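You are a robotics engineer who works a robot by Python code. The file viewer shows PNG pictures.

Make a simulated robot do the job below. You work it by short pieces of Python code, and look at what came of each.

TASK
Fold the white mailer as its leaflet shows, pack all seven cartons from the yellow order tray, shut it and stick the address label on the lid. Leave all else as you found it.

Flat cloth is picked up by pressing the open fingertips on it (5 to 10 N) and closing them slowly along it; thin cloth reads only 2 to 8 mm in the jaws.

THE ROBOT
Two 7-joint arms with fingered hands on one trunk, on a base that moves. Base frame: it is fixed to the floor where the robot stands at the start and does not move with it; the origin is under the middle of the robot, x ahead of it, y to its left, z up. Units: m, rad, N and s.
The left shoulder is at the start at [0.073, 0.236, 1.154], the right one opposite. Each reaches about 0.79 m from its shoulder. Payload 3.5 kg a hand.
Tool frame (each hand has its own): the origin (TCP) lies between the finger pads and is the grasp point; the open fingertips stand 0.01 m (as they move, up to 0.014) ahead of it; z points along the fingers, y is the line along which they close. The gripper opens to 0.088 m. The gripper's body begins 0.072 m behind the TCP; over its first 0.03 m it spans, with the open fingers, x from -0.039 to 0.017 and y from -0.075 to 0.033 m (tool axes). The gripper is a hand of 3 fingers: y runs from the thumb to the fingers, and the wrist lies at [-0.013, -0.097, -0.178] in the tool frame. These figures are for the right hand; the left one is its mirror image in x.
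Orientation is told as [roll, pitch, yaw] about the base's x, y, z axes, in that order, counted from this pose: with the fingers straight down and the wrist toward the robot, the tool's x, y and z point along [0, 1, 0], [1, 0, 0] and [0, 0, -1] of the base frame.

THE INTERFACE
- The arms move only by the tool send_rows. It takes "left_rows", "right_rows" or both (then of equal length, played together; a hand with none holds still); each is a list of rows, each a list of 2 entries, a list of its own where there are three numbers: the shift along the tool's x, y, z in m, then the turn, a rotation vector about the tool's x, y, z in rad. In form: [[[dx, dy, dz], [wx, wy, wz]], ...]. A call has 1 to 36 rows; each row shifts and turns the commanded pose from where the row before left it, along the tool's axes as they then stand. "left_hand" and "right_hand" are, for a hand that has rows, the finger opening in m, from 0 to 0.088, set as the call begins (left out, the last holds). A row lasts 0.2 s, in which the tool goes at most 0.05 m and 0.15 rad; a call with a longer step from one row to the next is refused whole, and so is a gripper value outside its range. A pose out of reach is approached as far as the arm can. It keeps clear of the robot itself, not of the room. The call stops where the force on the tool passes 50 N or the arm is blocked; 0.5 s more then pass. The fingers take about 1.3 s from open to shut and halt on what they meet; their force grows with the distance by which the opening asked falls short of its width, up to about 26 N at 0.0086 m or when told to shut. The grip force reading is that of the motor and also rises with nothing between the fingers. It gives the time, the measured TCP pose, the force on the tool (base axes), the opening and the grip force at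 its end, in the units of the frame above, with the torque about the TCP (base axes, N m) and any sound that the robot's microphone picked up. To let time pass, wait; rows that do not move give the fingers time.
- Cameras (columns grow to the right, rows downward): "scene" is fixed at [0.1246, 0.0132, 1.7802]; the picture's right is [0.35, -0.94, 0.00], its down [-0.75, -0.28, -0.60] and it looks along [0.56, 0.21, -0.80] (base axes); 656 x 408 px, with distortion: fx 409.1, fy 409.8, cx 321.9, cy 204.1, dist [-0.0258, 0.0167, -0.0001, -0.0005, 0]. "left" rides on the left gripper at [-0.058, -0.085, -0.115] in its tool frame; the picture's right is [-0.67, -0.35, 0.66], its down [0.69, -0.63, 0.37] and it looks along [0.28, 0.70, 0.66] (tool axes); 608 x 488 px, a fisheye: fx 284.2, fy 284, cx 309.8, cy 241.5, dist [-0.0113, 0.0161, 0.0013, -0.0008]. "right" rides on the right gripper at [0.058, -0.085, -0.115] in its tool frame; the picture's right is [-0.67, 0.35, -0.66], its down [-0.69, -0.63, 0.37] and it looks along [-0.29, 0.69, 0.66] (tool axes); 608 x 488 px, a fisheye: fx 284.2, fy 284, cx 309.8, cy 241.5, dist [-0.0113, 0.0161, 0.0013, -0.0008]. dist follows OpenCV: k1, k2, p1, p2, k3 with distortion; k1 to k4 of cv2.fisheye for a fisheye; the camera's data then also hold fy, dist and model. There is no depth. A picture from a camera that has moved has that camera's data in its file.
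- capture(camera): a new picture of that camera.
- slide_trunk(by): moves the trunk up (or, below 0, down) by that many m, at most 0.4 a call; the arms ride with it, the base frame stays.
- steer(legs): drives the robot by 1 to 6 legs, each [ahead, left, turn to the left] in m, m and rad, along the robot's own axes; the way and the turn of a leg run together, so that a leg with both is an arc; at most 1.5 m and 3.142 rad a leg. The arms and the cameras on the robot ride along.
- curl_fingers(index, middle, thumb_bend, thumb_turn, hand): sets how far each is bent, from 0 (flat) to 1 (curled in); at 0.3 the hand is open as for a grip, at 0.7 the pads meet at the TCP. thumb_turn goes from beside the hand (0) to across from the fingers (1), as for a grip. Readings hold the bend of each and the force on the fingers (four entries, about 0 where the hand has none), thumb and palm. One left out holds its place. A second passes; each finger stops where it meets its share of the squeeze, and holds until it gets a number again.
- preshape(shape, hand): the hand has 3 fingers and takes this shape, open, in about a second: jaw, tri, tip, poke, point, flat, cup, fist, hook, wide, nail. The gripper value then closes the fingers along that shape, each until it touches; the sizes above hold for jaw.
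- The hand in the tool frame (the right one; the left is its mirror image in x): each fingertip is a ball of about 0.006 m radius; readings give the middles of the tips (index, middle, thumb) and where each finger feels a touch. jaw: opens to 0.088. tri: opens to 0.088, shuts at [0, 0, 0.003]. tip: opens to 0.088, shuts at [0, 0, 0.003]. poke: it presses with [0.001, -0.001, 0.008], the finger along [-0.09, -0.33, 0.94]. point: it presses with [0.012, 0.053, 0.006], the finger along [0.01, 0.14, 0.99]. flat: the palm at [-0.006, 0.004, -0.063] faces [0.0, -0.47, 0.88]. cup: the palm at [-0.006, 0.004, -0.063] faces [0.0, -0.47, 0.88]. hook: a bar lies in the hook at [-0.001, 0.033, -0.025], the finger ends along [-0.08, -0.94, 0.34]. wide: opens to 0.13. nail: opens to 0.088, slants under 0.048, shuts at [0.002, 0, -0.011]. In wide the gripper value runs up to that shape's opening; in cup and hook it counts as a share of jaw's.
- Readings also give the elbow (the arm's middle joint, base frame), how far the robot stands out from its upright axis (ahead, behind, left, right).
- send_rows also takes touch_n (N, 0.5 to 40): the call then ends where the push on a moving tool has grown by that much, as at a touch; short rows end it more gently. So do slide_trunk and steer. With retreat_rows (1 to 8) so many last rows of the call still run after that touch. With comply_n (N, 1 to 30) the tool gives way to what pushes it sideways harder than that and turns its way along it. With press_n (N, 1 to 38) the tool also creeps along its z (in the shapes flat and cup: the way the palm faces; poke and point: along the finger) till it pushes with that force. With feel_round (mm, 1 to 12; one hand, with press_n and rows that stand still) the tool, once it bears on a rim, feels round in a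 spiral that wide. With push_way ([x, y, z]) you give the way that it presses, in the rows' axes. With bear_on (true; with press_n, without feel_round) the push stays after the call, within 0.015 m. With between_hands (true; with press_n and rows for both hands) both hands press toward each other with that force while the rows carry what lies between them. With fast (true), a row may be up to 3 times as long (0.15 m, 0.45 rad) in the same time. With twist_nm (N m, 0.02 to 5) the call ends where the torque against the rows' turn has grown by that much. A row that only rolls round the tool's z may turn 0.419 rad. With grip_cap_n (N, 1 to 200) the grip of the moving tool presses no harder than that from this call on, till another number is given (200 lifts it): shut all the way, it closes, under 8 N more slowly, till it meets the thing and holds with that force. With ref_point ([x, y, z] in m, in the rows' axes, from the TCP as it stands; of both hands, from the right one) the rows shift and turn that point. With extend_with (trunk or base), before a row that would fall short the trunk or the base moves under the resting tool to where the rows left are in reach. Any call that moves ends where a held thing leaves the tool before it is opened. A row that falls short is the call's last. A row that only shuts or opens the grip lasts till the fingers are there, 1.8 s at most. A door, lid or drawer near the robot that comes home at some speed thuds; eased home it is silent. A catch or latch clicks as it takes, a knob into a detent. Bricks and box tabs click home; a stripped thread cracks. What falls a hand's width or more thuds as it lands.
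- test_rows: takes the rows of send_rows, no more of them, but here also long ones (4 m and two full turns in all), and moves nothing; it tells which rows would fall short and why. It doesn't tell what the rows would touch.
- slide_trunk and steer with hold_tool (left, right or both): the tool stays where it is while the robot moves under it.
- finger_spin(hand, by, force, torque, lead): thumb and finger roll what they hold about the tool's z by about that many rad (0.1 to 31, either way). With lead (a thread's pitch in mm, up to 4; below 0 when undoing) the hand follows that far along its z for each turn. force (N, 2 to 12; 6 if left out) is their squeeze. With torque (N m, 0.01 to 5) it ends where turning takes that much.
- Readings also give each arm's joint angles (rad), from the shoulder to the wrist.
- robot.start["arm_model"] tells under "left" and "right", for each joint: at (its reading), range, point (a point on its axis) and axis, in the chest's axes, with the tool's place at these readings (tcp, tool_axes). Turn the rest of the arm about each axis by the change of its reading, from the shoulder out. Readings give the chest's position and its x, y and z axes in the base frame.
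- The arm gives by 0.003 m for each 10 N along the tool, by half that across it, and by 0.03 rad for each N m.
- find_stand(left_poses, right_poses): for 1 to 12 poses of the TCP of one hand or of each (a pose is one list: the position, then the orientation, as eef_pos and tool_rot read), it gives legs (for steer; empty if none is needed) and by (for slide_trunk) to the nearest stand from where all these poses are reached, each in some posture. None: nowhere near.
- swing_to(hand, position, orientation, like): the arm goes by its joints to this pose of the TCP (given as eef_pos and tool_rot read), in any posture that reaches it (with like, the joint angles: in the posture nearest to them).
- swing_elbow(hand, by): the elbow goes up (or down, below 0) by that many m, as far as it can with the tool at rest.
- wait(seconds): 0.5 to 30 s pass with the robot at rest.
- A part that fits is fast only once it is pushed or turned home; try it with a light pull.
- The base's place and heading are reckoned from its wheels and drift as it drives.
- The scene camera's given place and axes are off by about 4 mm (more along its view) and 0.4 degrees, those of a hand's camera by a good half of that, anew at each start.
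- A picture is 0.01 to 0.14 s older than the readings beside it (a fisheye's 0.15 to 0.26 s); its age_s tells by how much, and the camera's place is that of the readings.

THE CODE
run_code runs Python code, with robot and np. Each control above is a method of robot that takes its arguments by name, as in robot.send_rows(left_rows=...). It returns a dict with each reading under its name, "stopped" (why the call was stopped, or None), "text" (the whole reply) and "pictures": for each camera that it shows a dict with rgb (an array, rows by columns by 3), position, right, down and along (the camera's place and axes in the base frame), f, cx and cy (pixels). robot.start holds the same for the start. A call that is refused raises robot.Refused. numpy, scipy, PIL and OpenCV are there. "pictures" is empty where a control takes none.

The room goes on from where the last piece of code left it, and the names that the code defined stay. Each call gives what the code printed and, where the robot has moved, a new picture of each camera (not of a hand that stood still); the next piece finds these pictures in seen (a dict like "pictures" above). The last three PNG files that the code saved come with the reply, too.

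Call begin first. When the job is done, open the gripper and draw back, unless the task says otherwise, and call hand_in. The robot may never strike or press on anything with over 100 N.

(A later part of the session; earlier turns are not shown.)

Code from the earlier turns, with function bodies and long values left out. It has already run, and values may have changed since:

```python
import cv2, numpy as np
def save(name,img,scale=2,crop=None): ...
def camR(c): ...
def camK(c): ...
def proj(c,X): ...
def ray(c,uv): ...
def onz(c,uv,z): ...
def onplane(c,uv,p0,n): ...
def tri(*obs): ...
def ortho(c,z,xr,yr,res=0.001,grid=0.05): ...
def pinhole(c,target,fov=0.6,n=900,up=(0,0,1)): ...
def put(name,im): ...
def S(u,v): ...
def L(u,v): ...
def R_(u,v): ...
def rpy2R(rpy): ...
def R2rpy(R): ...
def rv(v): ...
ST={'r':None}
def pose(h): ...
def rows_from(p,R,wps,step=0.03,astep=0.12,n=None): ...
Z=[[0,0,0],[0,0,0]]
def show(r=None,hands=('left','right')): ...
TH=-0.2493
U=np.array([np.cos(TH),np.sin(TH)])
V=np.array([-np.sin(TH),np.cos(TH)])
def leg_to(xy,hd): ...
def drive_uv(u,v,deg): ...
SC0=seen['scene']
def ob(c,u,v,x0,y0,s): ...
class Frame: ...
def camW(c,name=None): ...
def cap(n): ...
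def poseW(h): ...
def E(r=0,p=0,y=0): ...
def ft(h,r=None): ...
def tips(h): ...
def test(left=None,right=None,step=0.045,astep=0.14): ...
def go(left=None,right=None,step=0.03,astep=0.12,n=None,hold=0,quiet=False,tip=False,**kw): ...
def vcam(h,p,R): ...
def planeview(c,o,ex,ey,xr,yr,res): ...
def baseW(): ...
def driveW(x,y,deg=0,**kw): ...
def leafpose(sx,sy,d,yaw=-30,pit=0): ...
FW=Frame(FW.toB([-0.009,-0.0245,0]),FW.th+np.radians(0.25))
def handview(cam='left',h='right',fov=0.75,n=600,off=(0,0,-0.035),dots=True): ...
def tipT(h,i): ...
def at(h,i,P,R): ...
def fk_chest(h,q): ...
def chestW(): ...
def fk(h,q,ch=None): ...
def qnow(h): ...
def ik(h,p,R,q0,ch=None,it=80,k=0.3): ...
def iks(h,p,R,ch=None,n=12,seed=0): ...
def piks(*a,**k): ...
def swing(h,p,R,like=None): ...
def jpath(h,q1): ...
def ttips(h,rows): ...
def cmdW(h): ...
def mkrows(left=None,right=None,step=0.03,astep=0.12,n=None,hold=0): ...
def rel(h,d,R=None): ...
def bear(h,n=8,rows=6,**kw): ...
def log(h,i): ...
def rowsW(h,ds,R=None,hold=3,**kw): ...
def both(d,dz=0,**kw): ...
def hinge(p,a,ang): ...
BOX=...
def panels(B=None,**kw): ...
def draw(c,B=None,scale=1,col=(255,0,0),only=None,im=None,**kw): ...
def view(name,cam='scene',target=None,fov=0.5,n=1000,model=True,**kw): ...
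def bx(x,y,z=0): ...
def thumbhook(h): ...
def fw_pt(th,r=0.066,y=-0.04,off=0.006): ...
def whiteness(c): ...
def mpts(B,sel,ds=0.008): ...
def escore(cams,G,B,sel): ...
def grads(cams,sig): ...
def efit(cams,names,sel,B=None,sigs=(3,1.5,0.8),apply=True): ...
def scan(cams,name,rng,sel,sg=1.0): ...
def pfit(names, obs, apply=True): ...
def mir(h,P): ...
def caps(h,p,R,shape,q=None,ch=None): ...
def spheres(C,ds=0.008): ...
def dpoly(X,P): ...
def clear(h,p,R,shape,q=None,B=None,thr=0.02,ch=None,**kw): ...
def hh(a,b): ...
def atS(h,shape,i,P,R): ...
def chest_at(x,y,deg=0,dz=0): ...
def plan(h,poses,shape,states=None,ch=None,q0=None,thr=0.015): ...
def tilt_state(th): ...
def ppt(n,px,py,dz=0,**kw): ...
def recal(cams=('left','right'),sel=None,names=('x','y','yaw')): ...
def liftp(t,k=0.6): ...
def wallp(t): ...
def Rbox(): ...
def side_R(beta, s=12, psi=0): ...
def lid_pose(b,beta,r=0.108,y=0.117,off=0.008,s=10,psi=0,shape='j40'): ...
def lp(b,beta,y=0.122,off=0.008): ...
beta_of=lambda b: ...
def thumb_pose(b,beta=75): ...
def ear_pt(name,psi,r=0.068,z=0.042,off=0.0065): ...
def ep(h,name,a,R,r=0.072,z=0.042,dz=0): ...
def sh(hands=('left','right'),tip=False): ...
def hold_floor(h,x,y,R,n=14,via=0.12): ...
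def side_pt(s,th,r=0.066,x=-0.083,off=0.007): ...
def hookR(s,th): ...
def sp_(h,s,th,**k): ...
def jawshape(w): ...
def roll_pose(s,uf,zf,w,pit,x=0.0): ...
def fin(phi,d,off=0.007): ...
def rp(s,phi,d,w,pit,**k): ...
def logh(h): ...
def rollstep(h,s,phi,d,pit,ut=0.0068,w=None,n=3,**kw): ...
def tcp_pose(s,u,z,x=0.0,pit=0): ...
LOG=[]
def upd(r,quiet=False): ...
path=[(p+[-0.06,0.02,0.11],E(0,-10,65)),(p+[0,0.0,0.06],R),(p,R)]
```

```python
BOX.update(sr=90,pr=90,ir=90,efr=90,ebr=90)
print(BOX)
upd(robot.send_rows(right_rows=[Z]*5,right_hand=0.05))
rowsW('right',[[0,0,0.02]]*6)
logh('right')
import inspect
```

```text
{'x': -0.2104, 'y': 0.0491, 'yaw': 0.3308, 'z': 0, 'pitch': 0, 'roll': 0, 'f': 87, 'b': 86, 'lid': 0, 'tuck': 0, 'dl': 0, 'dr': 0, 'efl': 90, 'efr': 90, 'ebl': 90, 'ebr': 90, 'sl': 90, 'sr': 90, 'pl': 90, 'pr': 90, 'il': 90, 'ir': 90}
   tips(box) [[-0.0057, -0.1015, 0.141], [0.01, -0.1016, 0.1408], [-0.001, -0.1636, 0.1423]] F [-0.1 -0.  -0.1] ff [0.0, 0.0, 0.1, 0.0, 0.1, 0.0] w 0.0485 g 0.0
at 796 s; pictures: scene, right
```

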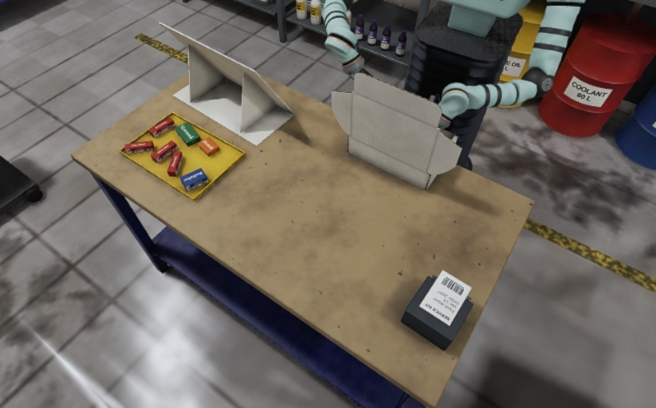

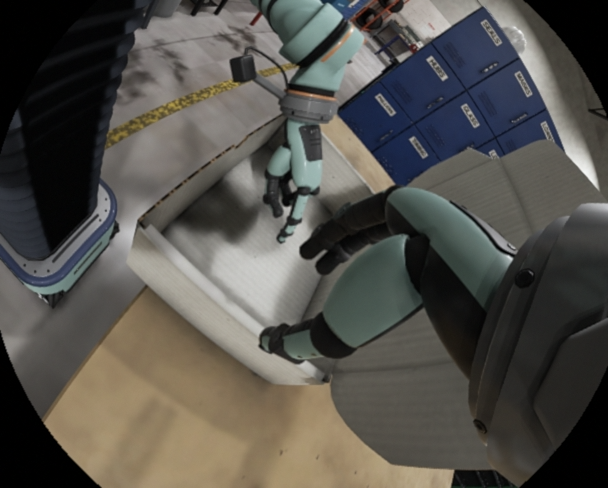

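```python
rowsW('left',[[0,0,0.005]]*2+[[0,0,0.02]]*6)
logh('left')
import os,glob
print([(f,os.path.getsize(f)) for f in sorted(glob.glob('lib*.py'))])
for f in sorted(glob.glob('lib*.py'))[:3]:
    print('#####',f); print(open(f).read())
```

```text
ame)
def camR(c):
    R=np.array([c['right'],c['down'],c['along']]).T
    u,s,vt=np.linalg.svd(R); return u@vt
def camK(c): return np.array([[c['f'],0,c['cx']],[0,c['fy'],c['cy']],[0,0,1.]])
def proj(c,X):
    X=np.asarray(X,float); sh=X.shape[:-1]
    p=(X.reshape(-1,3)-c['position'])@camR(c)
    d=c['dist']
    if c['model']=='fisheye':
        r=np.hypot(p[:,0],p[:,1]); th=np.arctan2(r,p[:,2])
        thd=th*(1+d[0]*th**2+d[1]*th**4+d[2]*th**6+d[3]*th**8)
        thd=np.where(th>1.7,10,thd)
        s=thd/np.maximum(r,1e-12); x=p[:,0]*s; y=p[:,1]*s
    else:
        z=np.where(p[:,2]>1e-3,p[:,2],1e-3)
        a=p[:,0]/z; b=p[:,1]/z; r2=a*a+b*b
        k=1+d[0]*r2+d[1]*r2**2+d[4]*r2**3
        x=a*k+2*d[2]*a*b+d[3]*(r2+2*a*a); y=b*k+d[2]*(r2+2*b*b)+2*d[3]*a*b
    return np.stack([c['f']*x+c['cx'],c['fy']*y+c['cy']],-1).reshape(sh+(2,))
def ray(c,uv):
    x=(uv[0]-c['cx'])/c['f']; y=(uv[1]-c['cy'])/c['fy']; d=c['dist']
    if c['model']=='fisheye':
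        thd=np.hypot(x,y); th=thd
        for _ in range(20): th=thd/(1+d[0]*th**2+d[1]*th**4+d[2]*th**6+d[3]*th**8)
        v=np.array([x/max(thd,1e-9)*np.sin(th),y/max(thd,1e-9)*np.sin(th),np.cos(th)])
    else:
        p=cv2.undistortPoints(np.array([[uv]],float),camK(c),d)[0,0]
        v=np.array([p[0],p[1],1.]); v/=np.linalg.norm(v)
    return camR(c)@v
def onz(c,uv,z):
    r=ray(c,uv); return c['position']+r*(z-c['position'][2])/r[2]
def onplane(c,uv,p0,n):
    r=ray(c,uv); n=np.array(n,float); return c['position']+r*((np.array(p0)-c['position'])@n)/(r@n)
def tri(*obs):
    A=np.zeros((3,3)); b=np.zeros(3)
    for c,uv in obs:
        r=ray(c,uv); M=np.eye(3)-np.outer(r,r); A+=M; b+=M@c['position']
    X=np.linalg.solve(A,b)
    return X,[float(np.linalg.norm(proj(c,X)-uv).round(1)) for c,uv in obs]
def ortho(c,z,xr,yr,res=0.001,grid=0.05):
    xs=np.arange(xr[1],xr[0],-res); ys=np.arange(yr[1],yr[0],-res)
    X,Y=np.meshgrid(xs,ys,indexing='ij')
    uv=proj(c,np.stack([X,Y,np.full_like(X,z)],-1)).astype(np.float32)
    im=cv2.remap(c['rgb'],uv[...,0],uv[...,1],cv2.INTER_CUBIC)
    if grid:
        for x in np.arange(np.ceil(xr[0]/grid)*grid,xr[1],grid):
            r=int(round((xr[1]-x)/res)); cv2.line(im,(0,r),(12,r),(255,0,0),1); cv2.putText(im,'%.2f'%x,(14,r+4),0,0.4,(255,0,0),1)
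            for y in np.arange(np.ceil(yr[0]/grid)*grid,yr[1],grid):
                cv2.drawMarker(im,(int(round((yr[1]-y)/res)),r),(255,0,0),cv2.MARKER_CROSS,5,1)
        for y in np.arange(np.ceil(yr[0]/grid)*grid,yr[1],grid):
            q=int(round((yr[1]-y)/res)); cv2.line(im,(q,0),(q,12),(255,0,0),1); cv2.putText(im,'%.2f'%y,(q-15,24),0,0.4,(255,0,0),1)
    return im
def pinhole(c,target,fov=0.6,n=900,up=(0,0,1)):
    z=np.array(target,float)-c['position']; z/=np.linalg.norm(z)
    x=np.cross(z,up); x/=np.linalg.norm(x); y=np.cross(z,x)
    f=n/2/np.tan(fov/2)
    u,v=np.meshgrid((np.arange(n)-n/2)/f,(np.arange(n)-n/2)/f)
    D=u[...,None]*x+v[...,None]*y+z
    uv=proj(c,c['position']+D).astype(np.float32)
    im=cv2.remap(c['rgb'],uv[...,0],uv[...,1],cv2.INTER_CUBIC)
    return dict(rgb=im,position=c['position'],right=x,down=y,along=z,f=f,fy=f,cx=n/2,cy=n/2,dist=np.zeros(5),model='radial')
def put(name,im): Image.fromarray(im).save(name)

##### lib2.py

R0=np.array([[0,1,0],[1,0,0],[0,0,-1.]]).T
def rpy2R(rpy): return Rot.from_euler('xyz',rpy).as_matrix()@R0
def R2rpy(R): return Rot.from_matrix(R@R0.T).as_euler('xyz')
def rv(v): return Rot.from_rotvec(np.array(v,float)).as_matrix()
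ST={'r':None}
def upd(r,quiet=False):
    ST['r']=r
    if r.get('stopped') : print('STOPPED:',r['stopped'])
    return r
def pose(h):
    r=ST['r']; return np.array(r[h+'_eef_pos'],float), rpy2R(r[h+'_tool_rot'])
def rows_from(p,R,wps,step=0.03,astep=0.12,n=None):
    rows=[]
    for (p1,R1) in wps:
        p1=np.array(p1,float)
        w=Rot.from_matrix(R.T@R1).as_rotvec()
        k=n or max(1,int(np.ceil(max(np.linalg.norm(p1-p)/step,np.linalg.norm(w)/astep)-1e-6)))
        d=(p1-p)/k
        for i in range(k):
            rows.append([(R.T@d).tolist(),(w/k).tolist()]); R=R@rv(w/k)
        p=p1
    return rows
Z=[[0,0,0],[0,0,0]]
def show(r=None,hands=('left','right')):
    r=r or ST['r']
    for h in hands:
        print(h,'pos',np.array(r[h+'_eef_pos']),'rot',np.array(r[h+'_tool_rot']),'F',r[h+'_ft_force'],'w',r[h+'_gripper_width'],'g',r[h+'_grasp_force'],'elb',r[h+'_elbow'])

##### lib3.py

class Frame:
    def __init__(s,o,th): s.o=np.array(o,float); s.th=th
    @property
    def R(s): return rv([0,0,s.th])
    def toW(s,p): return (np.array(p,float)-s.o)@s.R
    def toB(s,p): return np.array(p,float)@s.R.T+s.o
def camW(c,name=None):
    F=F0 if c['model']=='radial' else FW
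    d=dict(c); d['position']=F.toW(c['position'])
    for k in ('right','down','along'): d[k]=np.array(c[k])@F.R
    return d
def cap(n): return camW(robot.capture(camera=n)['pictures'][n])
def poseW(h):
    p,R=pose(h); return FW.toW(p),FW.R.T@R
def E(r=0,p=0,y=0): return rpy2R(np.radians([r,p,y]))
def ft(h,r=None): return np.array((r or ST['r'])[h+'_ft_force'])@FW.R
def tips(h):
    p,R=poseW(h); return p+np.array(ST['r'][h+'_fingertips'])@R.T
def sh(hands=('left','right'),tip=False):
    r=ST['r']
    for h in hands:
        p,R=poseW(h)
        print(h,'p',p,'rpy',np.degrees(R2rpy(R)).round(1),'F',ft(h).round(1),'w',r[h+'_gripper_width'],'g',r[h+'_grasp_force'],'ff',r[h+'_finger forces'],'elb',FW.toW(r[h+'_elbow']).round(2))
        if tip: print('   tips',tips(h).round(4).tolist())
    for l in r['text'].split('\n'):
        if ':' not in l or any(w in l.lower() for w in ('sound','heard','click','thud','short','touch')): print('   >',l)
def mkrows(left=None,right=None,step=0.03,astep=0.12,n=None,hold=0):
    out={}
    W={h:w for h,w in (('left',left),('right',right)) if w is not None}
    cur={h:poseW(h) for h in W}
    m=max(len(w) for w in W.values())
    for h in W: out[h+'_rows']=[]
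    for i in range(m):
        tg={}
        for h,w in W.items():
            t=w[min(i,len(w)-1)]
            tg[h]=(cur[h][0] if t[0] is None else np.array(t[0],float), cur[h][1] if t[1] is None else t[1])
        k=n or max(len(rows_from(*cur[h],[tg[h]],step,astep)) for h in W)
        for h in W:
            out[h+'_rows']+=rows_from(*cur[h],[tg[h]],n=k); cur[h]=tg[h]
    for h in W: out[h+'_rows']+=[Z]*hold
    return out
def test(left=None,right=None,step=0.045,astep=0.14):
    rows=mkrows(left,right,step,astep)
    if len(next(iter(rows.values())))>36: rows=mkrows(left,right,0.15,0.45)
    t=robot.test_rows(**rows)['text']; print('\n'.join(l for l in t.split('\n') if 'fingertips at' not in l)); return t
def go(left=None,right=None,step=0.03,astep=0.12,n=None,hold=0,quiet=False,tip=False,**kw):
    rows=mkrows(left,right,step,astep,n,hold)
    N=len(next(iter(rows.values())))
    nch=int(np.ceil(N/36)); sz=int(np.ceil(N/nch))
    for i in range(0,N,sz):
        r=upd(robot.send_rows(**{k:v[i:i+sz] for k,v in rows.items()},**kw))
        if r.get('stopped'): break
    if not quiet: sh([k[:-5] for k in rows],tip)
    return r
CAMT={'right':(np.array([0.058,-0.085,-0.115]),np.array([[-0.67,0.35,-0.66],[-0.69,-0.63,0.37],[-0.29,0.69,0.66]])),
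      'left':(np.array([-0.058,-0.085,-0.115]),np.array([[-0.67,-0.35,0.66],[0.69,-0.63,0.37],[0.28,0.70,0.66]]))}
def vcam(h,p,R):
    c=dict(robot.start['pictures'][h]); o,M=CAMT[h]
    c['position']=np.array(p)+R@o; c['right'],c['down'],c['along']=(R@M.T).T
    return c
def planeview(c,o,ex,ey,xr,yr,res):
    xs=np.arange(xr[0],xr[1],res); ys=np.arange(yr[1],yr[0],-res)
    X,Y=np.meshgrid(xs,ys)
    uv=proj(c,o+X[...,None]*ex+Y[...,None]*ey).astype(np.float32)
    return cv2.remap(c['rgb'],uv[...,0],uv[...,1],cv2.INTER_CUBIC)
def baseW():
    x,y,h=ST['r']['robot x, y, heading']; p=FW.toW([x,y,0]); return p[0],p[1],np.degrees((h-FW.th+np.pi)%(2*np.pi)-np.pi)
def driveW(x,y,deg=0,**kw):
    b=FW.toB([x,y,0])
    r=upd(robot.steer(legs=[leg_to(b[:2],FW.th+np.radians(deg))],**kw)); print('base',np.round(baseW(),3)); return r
at 798 s; pictures: scene, left
```

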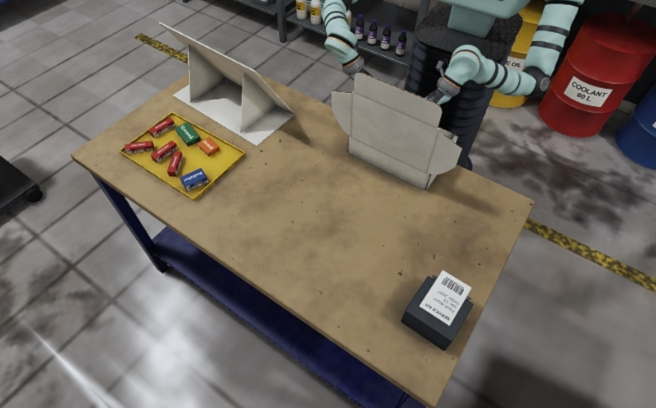

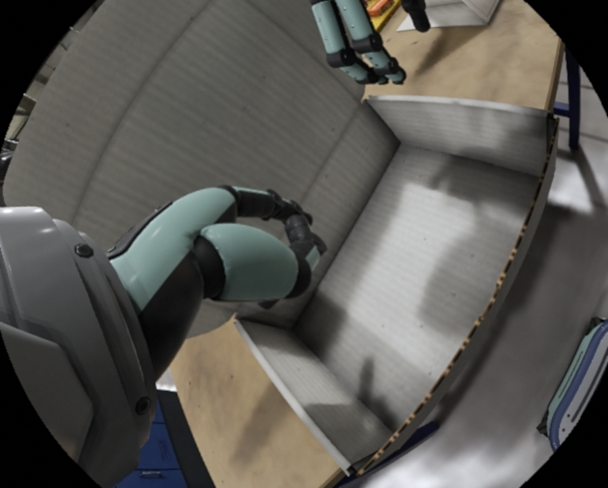

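```python
cs=cap('scene'); cl=cap('left'); cr=cap('right')
efit([cl,cr],['x','y','yaw'],{'f':[1,4],'pl':[0,2],'pr':[0,2],'floor':[1]},apply=False)
put('a.png',np.hstack([draw(cl,scale=1.5),draw(cr,scale=1.5)]))
put('b.png',ortho(cs,0.025,(0.03,0.36),(-0.76,-0.30),0.0005))
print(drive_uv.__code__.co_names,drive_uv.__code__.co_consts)
print(type(LOG),len(LOG))
last=None
for r in LOG:
    try:
        b=r['robot x, y, heading']
    except Exception as e:
        print(type(r),str(r)[:200]); break
    if last is None or np.abs(np.array(b)-last).max()>0.02:
        print(r['time_s'],b,FW.toW([b[0],b[1],0.82]).round(2),round(np.degrees(b[2]-FW.th))); last=np.array(b)
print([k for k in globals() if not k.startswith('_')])
```

```text
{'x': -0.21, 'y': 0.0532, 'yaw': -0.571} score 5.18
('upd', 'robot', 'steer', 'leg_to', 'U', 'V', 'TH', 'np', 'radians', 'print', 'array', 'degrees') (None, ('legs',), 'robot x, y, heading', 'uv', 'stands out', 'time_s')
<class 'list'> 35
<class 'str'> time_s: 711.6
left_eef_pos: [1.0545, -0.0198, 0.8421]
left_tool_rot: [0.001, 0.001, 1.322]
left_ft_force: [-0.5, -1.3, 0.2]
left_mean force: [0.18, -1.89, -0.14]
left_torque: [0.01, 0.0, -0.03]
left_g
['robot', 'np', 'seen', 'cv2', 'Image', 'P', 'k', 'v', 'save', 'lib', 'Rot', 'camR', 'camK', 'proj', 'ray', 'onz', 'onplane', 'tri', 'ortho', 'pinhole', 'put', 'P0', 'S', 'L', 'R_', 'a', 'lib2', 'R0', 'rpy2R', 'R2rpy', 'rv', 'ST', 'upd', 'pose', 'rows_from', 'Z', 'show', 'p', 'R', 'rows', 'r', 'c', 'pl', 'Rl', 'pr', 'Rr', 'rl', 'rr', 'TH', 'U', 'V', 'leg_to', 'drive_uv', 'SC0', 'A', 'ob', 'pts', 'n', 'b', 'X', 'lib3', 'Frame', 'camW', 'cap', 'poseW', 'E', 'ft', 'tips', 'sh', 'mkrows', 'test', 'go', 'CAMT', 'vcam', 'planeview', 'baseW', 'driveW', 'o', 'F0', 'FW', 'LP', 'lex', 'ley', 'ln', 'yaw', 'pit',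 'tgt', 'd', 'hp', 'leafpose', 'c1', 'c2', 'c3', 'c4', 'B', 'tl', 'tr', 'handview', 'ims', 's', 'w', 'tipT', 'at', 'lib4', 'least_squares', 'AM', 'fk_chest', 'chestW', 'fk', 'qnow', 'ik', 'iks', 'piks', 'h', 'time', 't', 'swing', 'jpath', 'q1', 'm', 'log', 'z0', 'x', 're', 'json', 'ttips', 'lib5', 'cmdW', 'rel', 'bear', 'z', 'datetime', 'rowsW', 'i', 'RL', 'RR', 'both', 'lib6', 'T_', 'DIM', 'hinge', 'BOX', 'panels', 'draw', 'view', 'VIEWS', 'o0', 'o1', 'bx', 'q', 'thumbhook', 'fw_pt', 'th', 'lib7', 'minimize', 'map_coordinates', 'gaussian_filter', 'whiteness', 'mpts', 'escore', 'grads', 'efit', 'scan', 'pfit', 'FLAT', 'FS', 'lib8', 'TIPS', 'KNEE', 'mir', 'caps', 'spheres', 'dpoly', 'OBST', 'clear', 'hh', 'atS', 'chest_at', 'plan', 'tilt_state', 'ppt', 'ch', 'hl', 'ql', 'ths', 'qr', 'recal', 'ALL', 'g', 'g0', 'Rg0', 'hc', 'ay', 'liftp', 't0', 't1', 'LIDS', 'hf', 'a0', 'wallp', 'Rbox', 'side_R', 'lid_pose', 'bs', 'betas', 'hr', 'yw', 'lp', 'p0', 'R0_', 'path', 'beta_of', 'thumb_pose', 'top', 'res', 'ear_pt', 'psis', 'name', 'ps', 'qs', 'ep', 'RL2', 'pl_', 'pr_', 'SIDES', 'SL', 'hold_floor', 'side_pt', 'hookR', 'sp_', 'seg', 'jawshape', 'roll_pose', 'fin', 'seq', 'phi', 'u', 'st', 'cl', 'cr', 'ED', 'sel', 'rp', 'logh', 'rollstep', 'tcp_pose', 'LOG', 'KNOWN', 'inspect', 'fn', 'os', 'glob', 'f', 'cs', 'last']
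at 798 s; pictures: a.png, b.png
```

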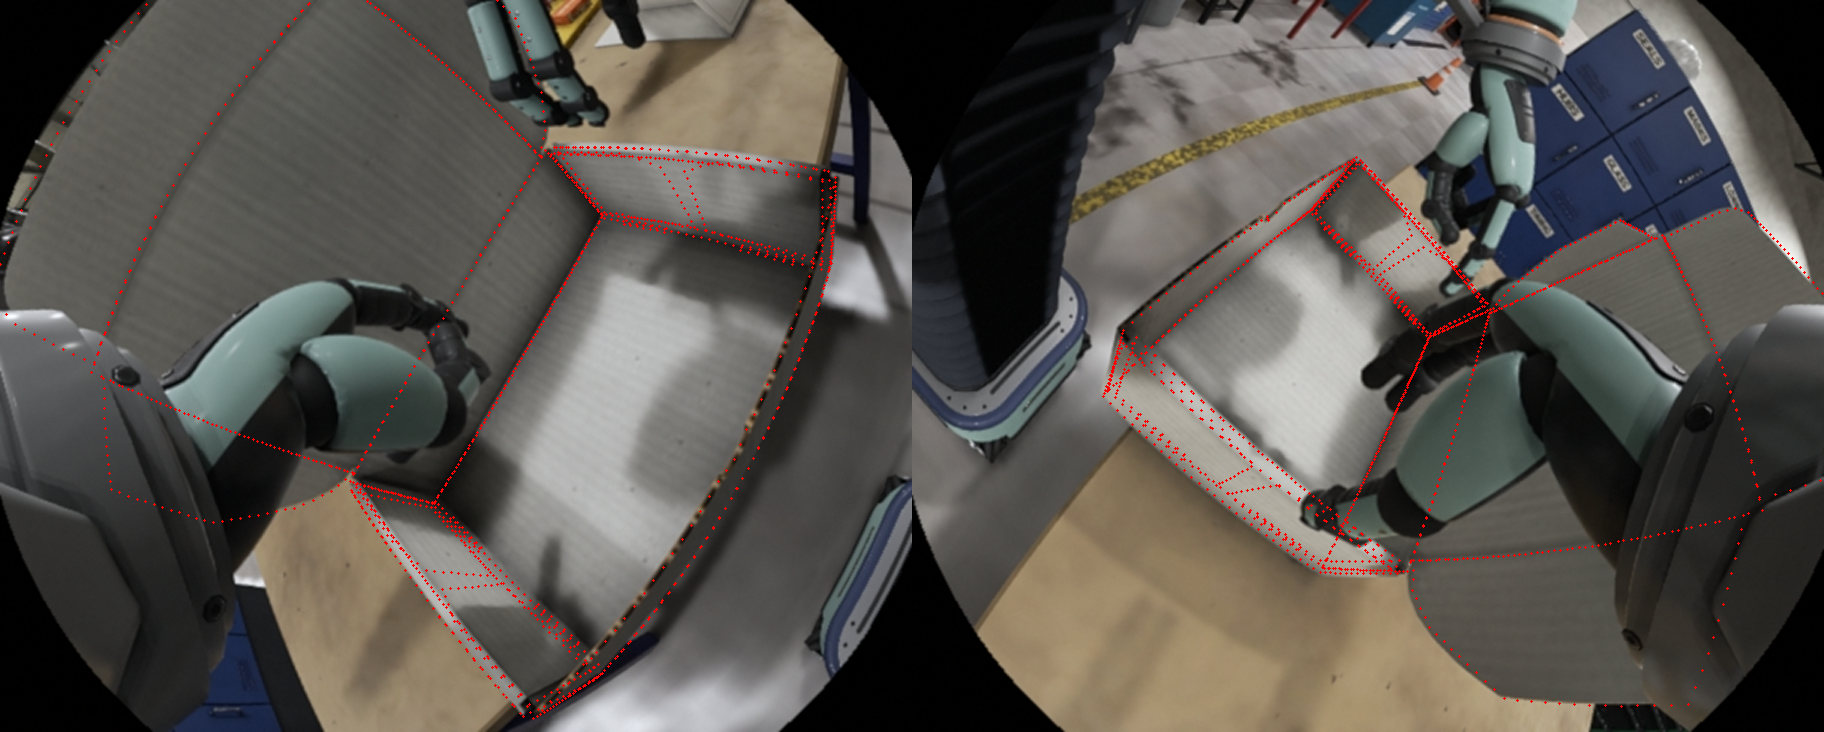

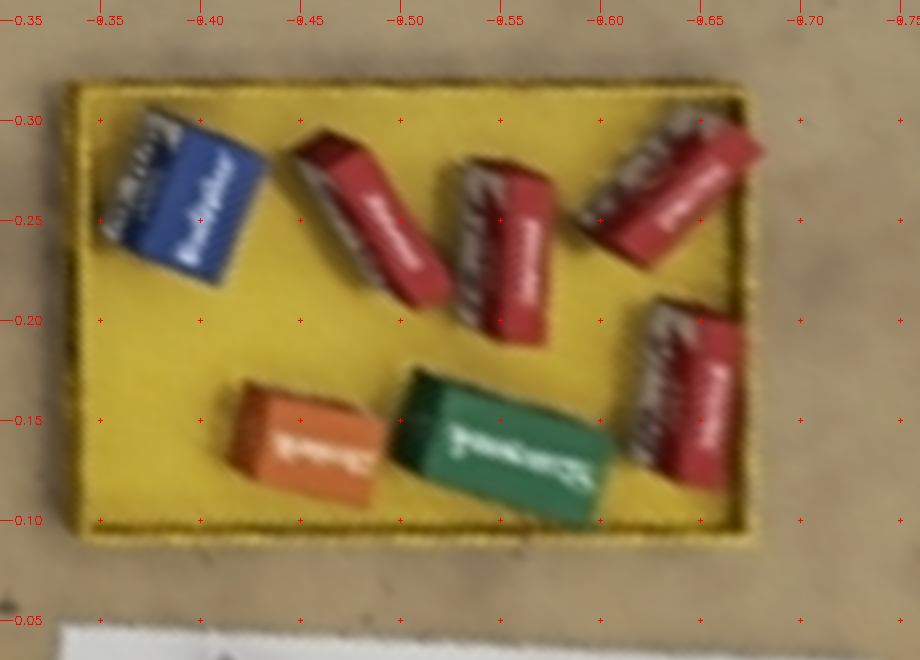

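```python
BOX.update(x=-0.2102,y=0.051,yaw=0.0,f=88)
def wallgrip(side,z=0.052,xb=0.0,**kw):
    B={**BOX,**kw}; s=1 if side=='l' else -1
    Rz=rv([0,0,np.radians(B['yaw'])])
    return (np.array([B['x'],B['y'],0])+Rz@[xb,s*0.1345,z], E(0,0,B['yaw']-s*90))
sts=[dict(x=-0.21,y=0.051,yaw=0),dict(x=-0.1,y=0.04,yaw=0)]
plan('right',[wallgrip('r',**s) for s in sts],'shut',sts,thr=0.03)
ch=chest_at(-0.6,0.12,0)
sts=[dict(x=-0.1,y=0.04,yaw=0),dict(x=0.0,y=0.03,yaw=-20),dict(x=0.07,y=0.02,yaw=-45),dict(x=0.12,y=0.0,yaw=-70),dict(x=0.15,y=0.0,yaw=-90)]
plan('right',[wallgrip('r',**s) for s in sts],'shut',sts,ch=ch,thr=0.04)
print(TH,U,V,np.degrees(TH), np.degrees(FW.th))
print(SC0.keys() if hasattr(SC0,'keys') else SC0)
sh()
```

```text
right 0 q [ 0.7  0.5 -0.6  1.2  1.8 -1.5 -0.7] err 0.000 m 0.90 {'thumb-sr': -4, 'index-ir': -3, 'middle-ir': -3, 'index-efr': 0, 'middle-ebr': 0, 'thumb-efr': 2, 'thumb-ebr': 3, 'thumb-ir': 3, 'index-sr': 4, 'middle-sr': 4, 'index-ebr': 7, 'middle-efr': 9, 'thumb-pr': 13, 'index-pr': 15, 'middle-pr': 15}
right 1 q [ 1.2  0.2 -0.2  0.   1.6 -1.5 -1.3] err 0.025 m 0.00 {'thumb-sr': -4, 'index-ir': -3, 'middle-ir': -3, 'index-efr': 0, 'middle-ebr': 0, 'thumb-efr': 2, 'thumb-ebr': 3, 'thumb-ir': 3, 'index-sr': 4, 'middle-sr': 4, 'index-ebr': 7, 'middle-efr': 9, 'thumb-pr': 13, 'index-pr': 15, 'middle-pr': 15}
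right 0 q [ 0.7  0.6 -0.4  1.1  1.9 -1.7 -0.8] err 0.000 m 0.95 {'thumb-sr': -4, 'index-ir': -3, 'middle-ir': -3, 'index-efr': 0, 'middle-ebr': 0, 'thumb-efr': 2, 'thumb-ebr': 3, 'thumb-ir': 3, 'index-sr': 4, 'middle-sr': 4, 'index-ebr': 7, 'middle-efr': 9, 'thumb-pr': 13, 'index-pr': 15, 'middle-pr': 15, 'palm-pr': 33, 'palm-ir': 33, 'palm-sr': 36, 'palm-ebr': 40}
right 1 q [ 0.7  0.5 -0.3  1.   1.7 -1.5 -0.7] err 0.000 m 0.89 {'thumb-sr': -4, 'index-ir': -3, 'middle-ir': -3, 'index-efr': 0, 'middle-ebr': 0, 'thumb-efr': 2, 'thumb-ebr': 3, 'thumb-ir': 3, 'index-sr': 4, 'middle-sr': 4, 'index-ebr': 7, 'middle-efr': 9, 'thumb-pr': 13, 'index-pr': 15, 'middle-pr': 15, 'palm-pr': 33, 'palm-ir': 33, 'palm-sr': 36, 'palm-ebr': 40}
right 2 q [ 0.7  0.5 -0.4  1.2  1.3 -1.2 -0.2] err 0.000 m 0.89 {'thumb-sr': -4, 'index-ir': -3, 'middle-ir': -3, 'index-efr': 0, 'middle-ebr': 0, 'thumb-efr': 2, 'thumb-ebr': 3, 'thumb-ir': 3, 'index-sr': 4, 'middle-sr': 4, 'index-ebr': 7, 'middle-efr': 9, 'thumb-pr': 13, 'index-pr': 15, 'middle-pr': 15, 'palm-pr': 33, 'palm-ir': 33, 'palm-sr': 36, 'palm-ebr': 40}
right 3 q [ 0.7  0.4 -0.5  1.2  0.9 -1.2  0.5] err 0.000 m 0.84 {'thumb-sr': -4, 'index-ir': -3, 'middle-ir': -3, 'index-efr': 0, 'middle-ebr': 0, 'thumb-efr': 2, 'thumb-ebr': 3, 'thumb-ir': 3, 'index-sr': 4, 'middle-sr': 4, 'index-ebr': 7, 'middle-efr': 9, 'thumb-pr': 13, 'index-pr': 15, 'middle-pr': 15, 'palm-pr': 33, 'palm-ir': 33, 'palm-sr': 36, 'palm-ebr': 40}
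right 4 q [ 0.9  0.3 -0.6  1.1  0.7 -1.2  1. ] err 0.000 m 0.70 {'thumb-sr': -4, 'index-ir': -3, 'middle-ir': -3, 'index-efr': 0, 'middle-ebr': 0, 'thumb-efr': 2, 'thumb-ebr': 3, 'thumb-ir': 3, 'index-sr': 4, 'middle-sr': 4, 'index-ebr': 7, 'middle-efr': 9, 'thumb-pr': 13, 'index-pr': 15, 'middle-pr': 15, 'palm-pr': 33, 'palm-ir': 33, 'palm-sr': 36, 'palm-ebr': 40}
-0.2493 [ 0.9691 -0.2467] [0.2467 0.9691] -14.283837832611423 165.9661621673886
dict_keys(['position', 'right', 'down', 'along', 'f', 'cx', 'cy', 'fy', 'dist', 'model', 'age_s', 'rgb'])
left p [-0.239   0.0913  0.127 ] rpy [ -0.1   0.1 -20.1] F [-0.6 -0.1  0.7] w 0.0806 g 0.1 ff [0.1, 0.0, 0.1, 0.0, 0.1, 0.0] q [ 0.6  0.2 -0.5  1.8  0.8 -1.8  0.9] touch None
right p [-0.2074 -0.0835  0.1435] rpy [ 0.1  0.1 90.3] F [-0.4  0.5 -0.2] w 0.0485 g 0.0 ff [0.0, 0.1, 0.1, 0.0, 0.1, 0.0] q [ 0.9  0.7 -0.7  1.4  2.  -1.5 -0.5] touch None
at 798 s; pictures: none, as the robot has not moved
```

```python
go(left=[(np.array([-0.27,0.12,0.2]),E(0,0,-20)),(np.array([-0.33,0.33,0.25]),E(0,0,0))],quiet=True)
p,R=wallgrip('r',z=0.05)
go(right=[(p+[0,0,0.07],R),(p,R)],step=0.02,hold=2,right_hand=0.04)
logh('right')
upd(robot.send_rows(right_rows=[Z]*8,right_hand=0.0)); logh('right')
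```

```text
right p [-0.2113 -0.0831  0.0527] rpy [ 0.1  0.2 90.3] F [ 0.7 -0.2  0.5] w 0.0392 g 0.0 ff [0.1, 0.0, 0.0, 0.1, 0.1, 0.0] q [ 0.8  0.6 -0.7  1.2  1.8 -1.4 -0.7] touch None
   tips(box) [[-0.0062, -0.1082, 0.0492], [0.0078, -0.1085, 0.0481], [-0.0013, -0.1615, 0.0495]] F [-0.  -0.2 -0.1] ff [0.1, 0.0, 0.0, 0.1, 0.1, 0.0] w 0.0392 g 0.0
   tips(box) [[-0.0051, -0.1284, 0.0493], [0.0079, -0.1278, 0.0487], [-0.0021, -0.1441, 0.051]] F [ 0.  -0.1 -0. ] ff [15.6, 8.0, 0.0, 0.1, 23.9, 0.0] w 0.0029 g 26.1
at 806 s; pictures: scene, right, left
```

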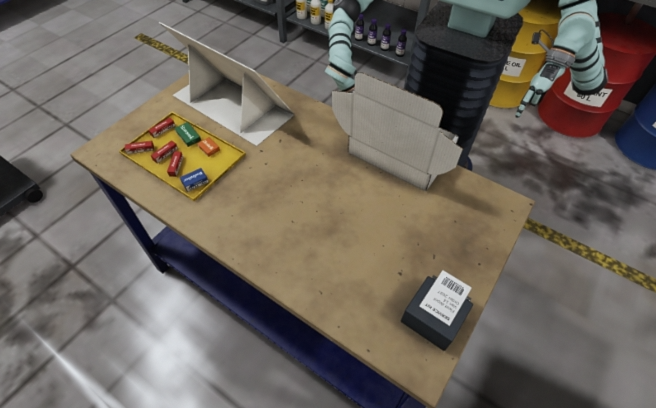

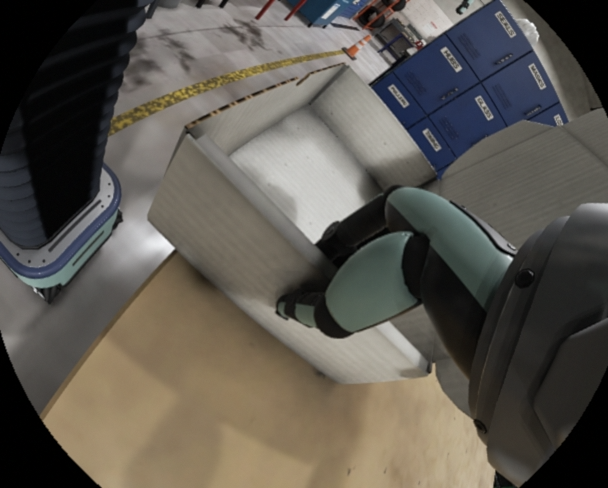

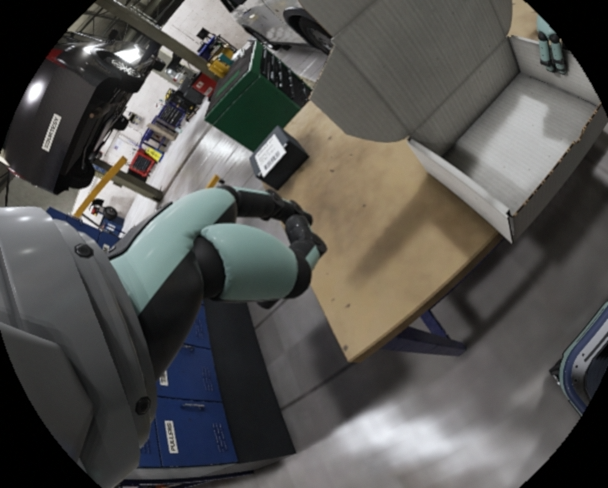

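```python
s=dict(x=-0.16,y=0.045,yaw=0)
go(right=[wallgrip('r',z=0.0505,**s)],step=0.008,hold=2); BOX.update(s)
driveW(-0.6,0.1,0,hold_tool='right'); sh(['right'])
view('a.png',fov=0.7,target=[-0.05,0.03,0.1])
```

```text
right p [-0.1601 -0.0889  0.0501] rpy [ 0.4  0.1 90.2] F [-0.8  0.1  2.2] w 0.003 g 26.0 ff [14.3, 10.7, 0.0, 0.0, 24.6, 0.0] q [ 0.9  0.4 -0.6  0.8  1.9 -1.5 -0.9] touch [[0.0052, 0.0016, 0.0029], [-0.0091, 0.0039, 0.0026], [-0.0004, -0.0069, 0.0016]]
base [-0.596  0.1    0.077]
right p [-0.1574 -0.0877  0.0506] rpy [-0.1  0.1 90.2] F [-0.3  0.4  0.8] w 0.003 g 25.9 ff [16.9, 9.1, 0.0, 0.0, 25.6, 0.1] q [ 0.6  0.8 -0.6  1.5  1.9 -1.5 -0.7] touch [[0.005, 0.0032, 0.0024], [-0.009, 0.0041, 0.0034], [0.0017, -0.0071, 0.0028]]
at 812 s; pictures: scene, right, left, a.png
```

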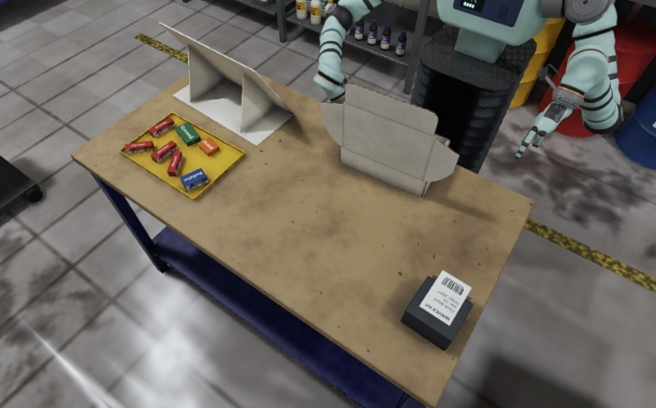

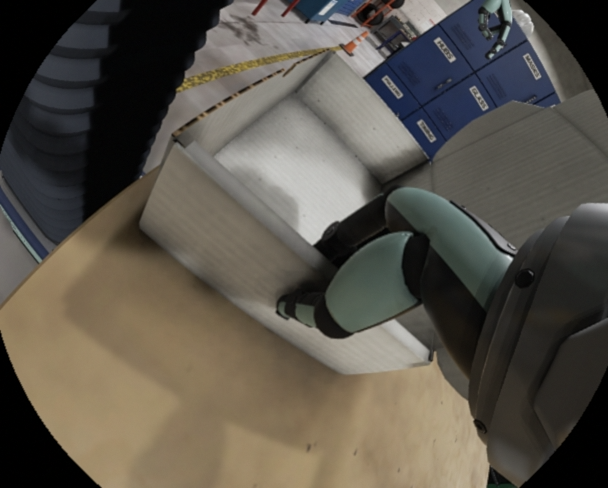

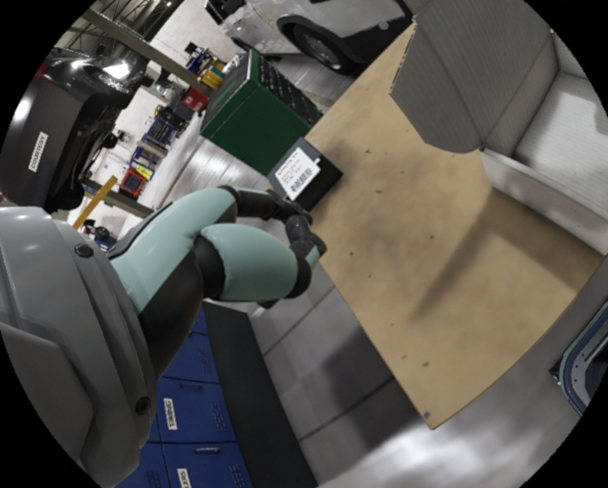

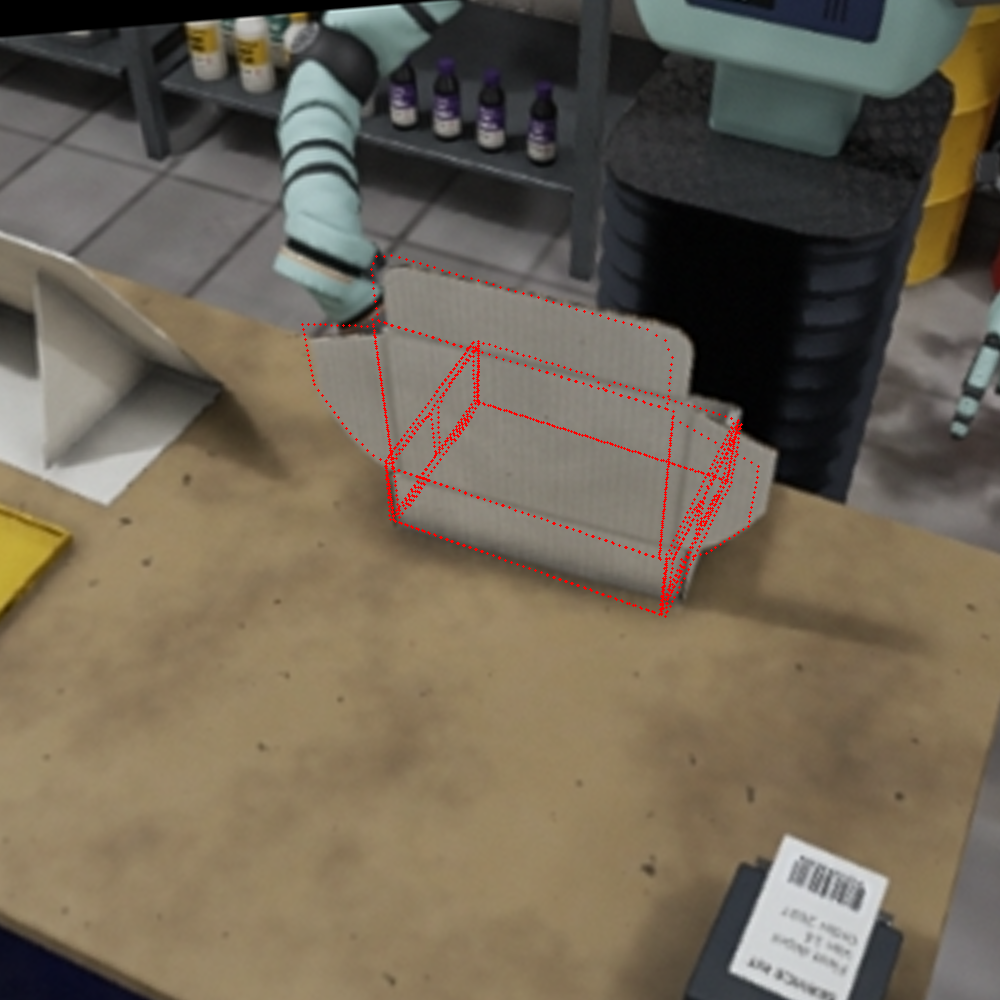

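```python
sts=[dict(x=-0.09,y=0.04,yaw=-10),dict(x=0.0,y=0.03,yaw=-35),dict(x=0.07,y=0.02,yaw=-60),dict(x=0.12,y=0.0,yaw=-82),dict(x=0.15,y=0.0,yaw=-100)]
wp=[wallgrip('r',z=0.053,**s) for s in sts]
test(right=wp)
go(right=wp,step=0.008,astep=0.04,hold=2); BOX.update(sts[-1]); BOX['yaw']=-90
view('a.png',fov=0.7,target=[0.15,0.0,0.1])
```

```text
every row is in reach
right p [0.0185 0.0241 0.0529] rpy [ -0.2  -0.2 -10. ] F [ 0.3  0.2 -0.8] w 0.0022 g 25.7 ff [14.9, 10.2, 0.1, 0.0, 25.0, 0.1] q [ 0.9  0.1 -0.6  1.   0.5 -1.4  1.3] touch [[0.0053, 0.0015, 0.0026], [-0.0116, 0.0048, 0.0031], [-0.0011, -0.007, 0.002]]
at 822 s; pictures: scene, right, a.png
```

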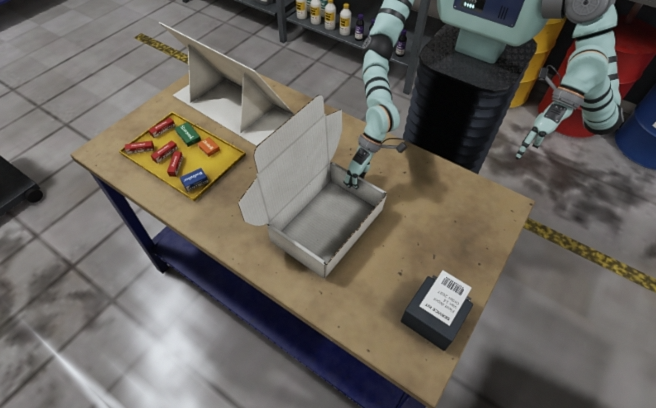

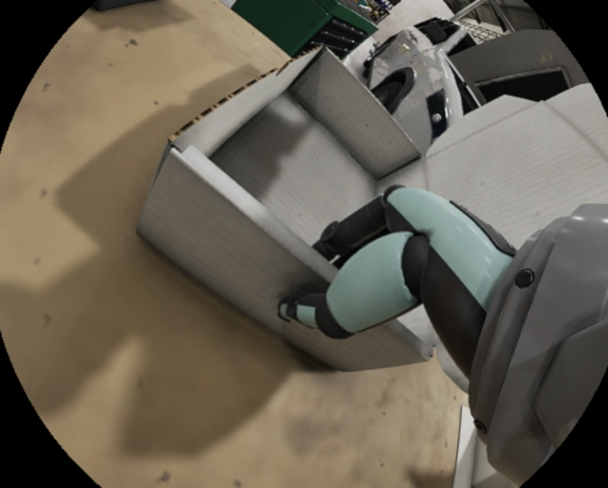

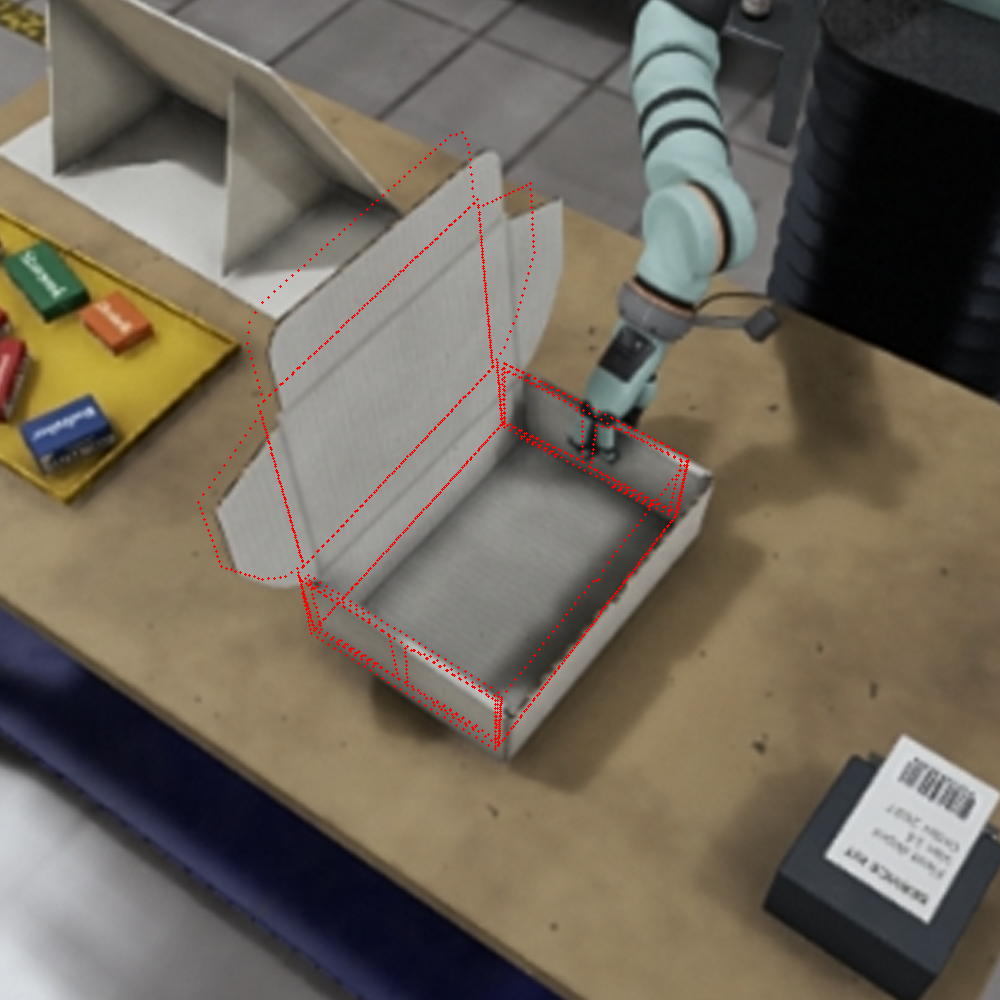

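```python
rowsW('right',[[0,0,-0.001]]*2); logh('right')
upd(robot.send_rows(right_rows=[Z]*6,right_hand=0.012)); upd(robot.send_rows(right_rows=[Z]*5,right_hand=0.04))
rowsW('right',[[0,0,0.02]]*6+[[-0.03,0.01,0.01]]*4); sh(['right'])
cs=cap('scene'); cl=cap('left'); cr=cap('right')
BOX.update(x=0.15,y=0.01,yaw=-92)
efit([cs,cr],['x','y','yaw','b'],{'f':[1,4],'pl':[0,2],'pr':[0,2],'floor':[1],'tuck':[0,1,2,3,4,5,6],'dl':[0,1,2,3,4],'dr':[0,1,2,3,4]})
view('a.png',cs,fov=0.6,target=[0.15,0.0,0.1])
put('b.png',np.hstack([ortho(cl,-0.82,(-1.5,2.2),(-1.5,2.2),0.004,0.5),ortho(camW(robot.start['pictures']['scene']),-0.82,(-1.5,2.2),(-1.5,2.2),0.004,0.5)]))
print(FW.toW([0,0,0.82]))
```

```text
tips(box) [[-0.0258, -0.1273, 0.049], [-0.0105, -0.129, 0.0487], [-0.0253, -0.1433, 0.0504]] F [-0.4  0.3 -0.8] ff [17.2, 8.8, 0.0, 0.0, 25.9, 0.0] w 0.0018 g 25.8
right p [-0.1029  0.0642  0.2125] rpy [ 0.1  0.3 -9.8] F [ 0.5 -0.6 -0.9] w 0.0394 g 0.0 ff [0.1, 0.1, 0.0, 0.0, 0.1, 0.0] q [ 0.9  0.2 -0.6  1.8  1.1 -2.4  1.9] touch None
{'x': 0.1581, 'y': 0.0322, 'yaw': -99.4971, 'b': 81.2289} score 5.09
[0.8168 0.4209 0.    ]
at 830 s; pictures: scene, right, a.png, b.png
```

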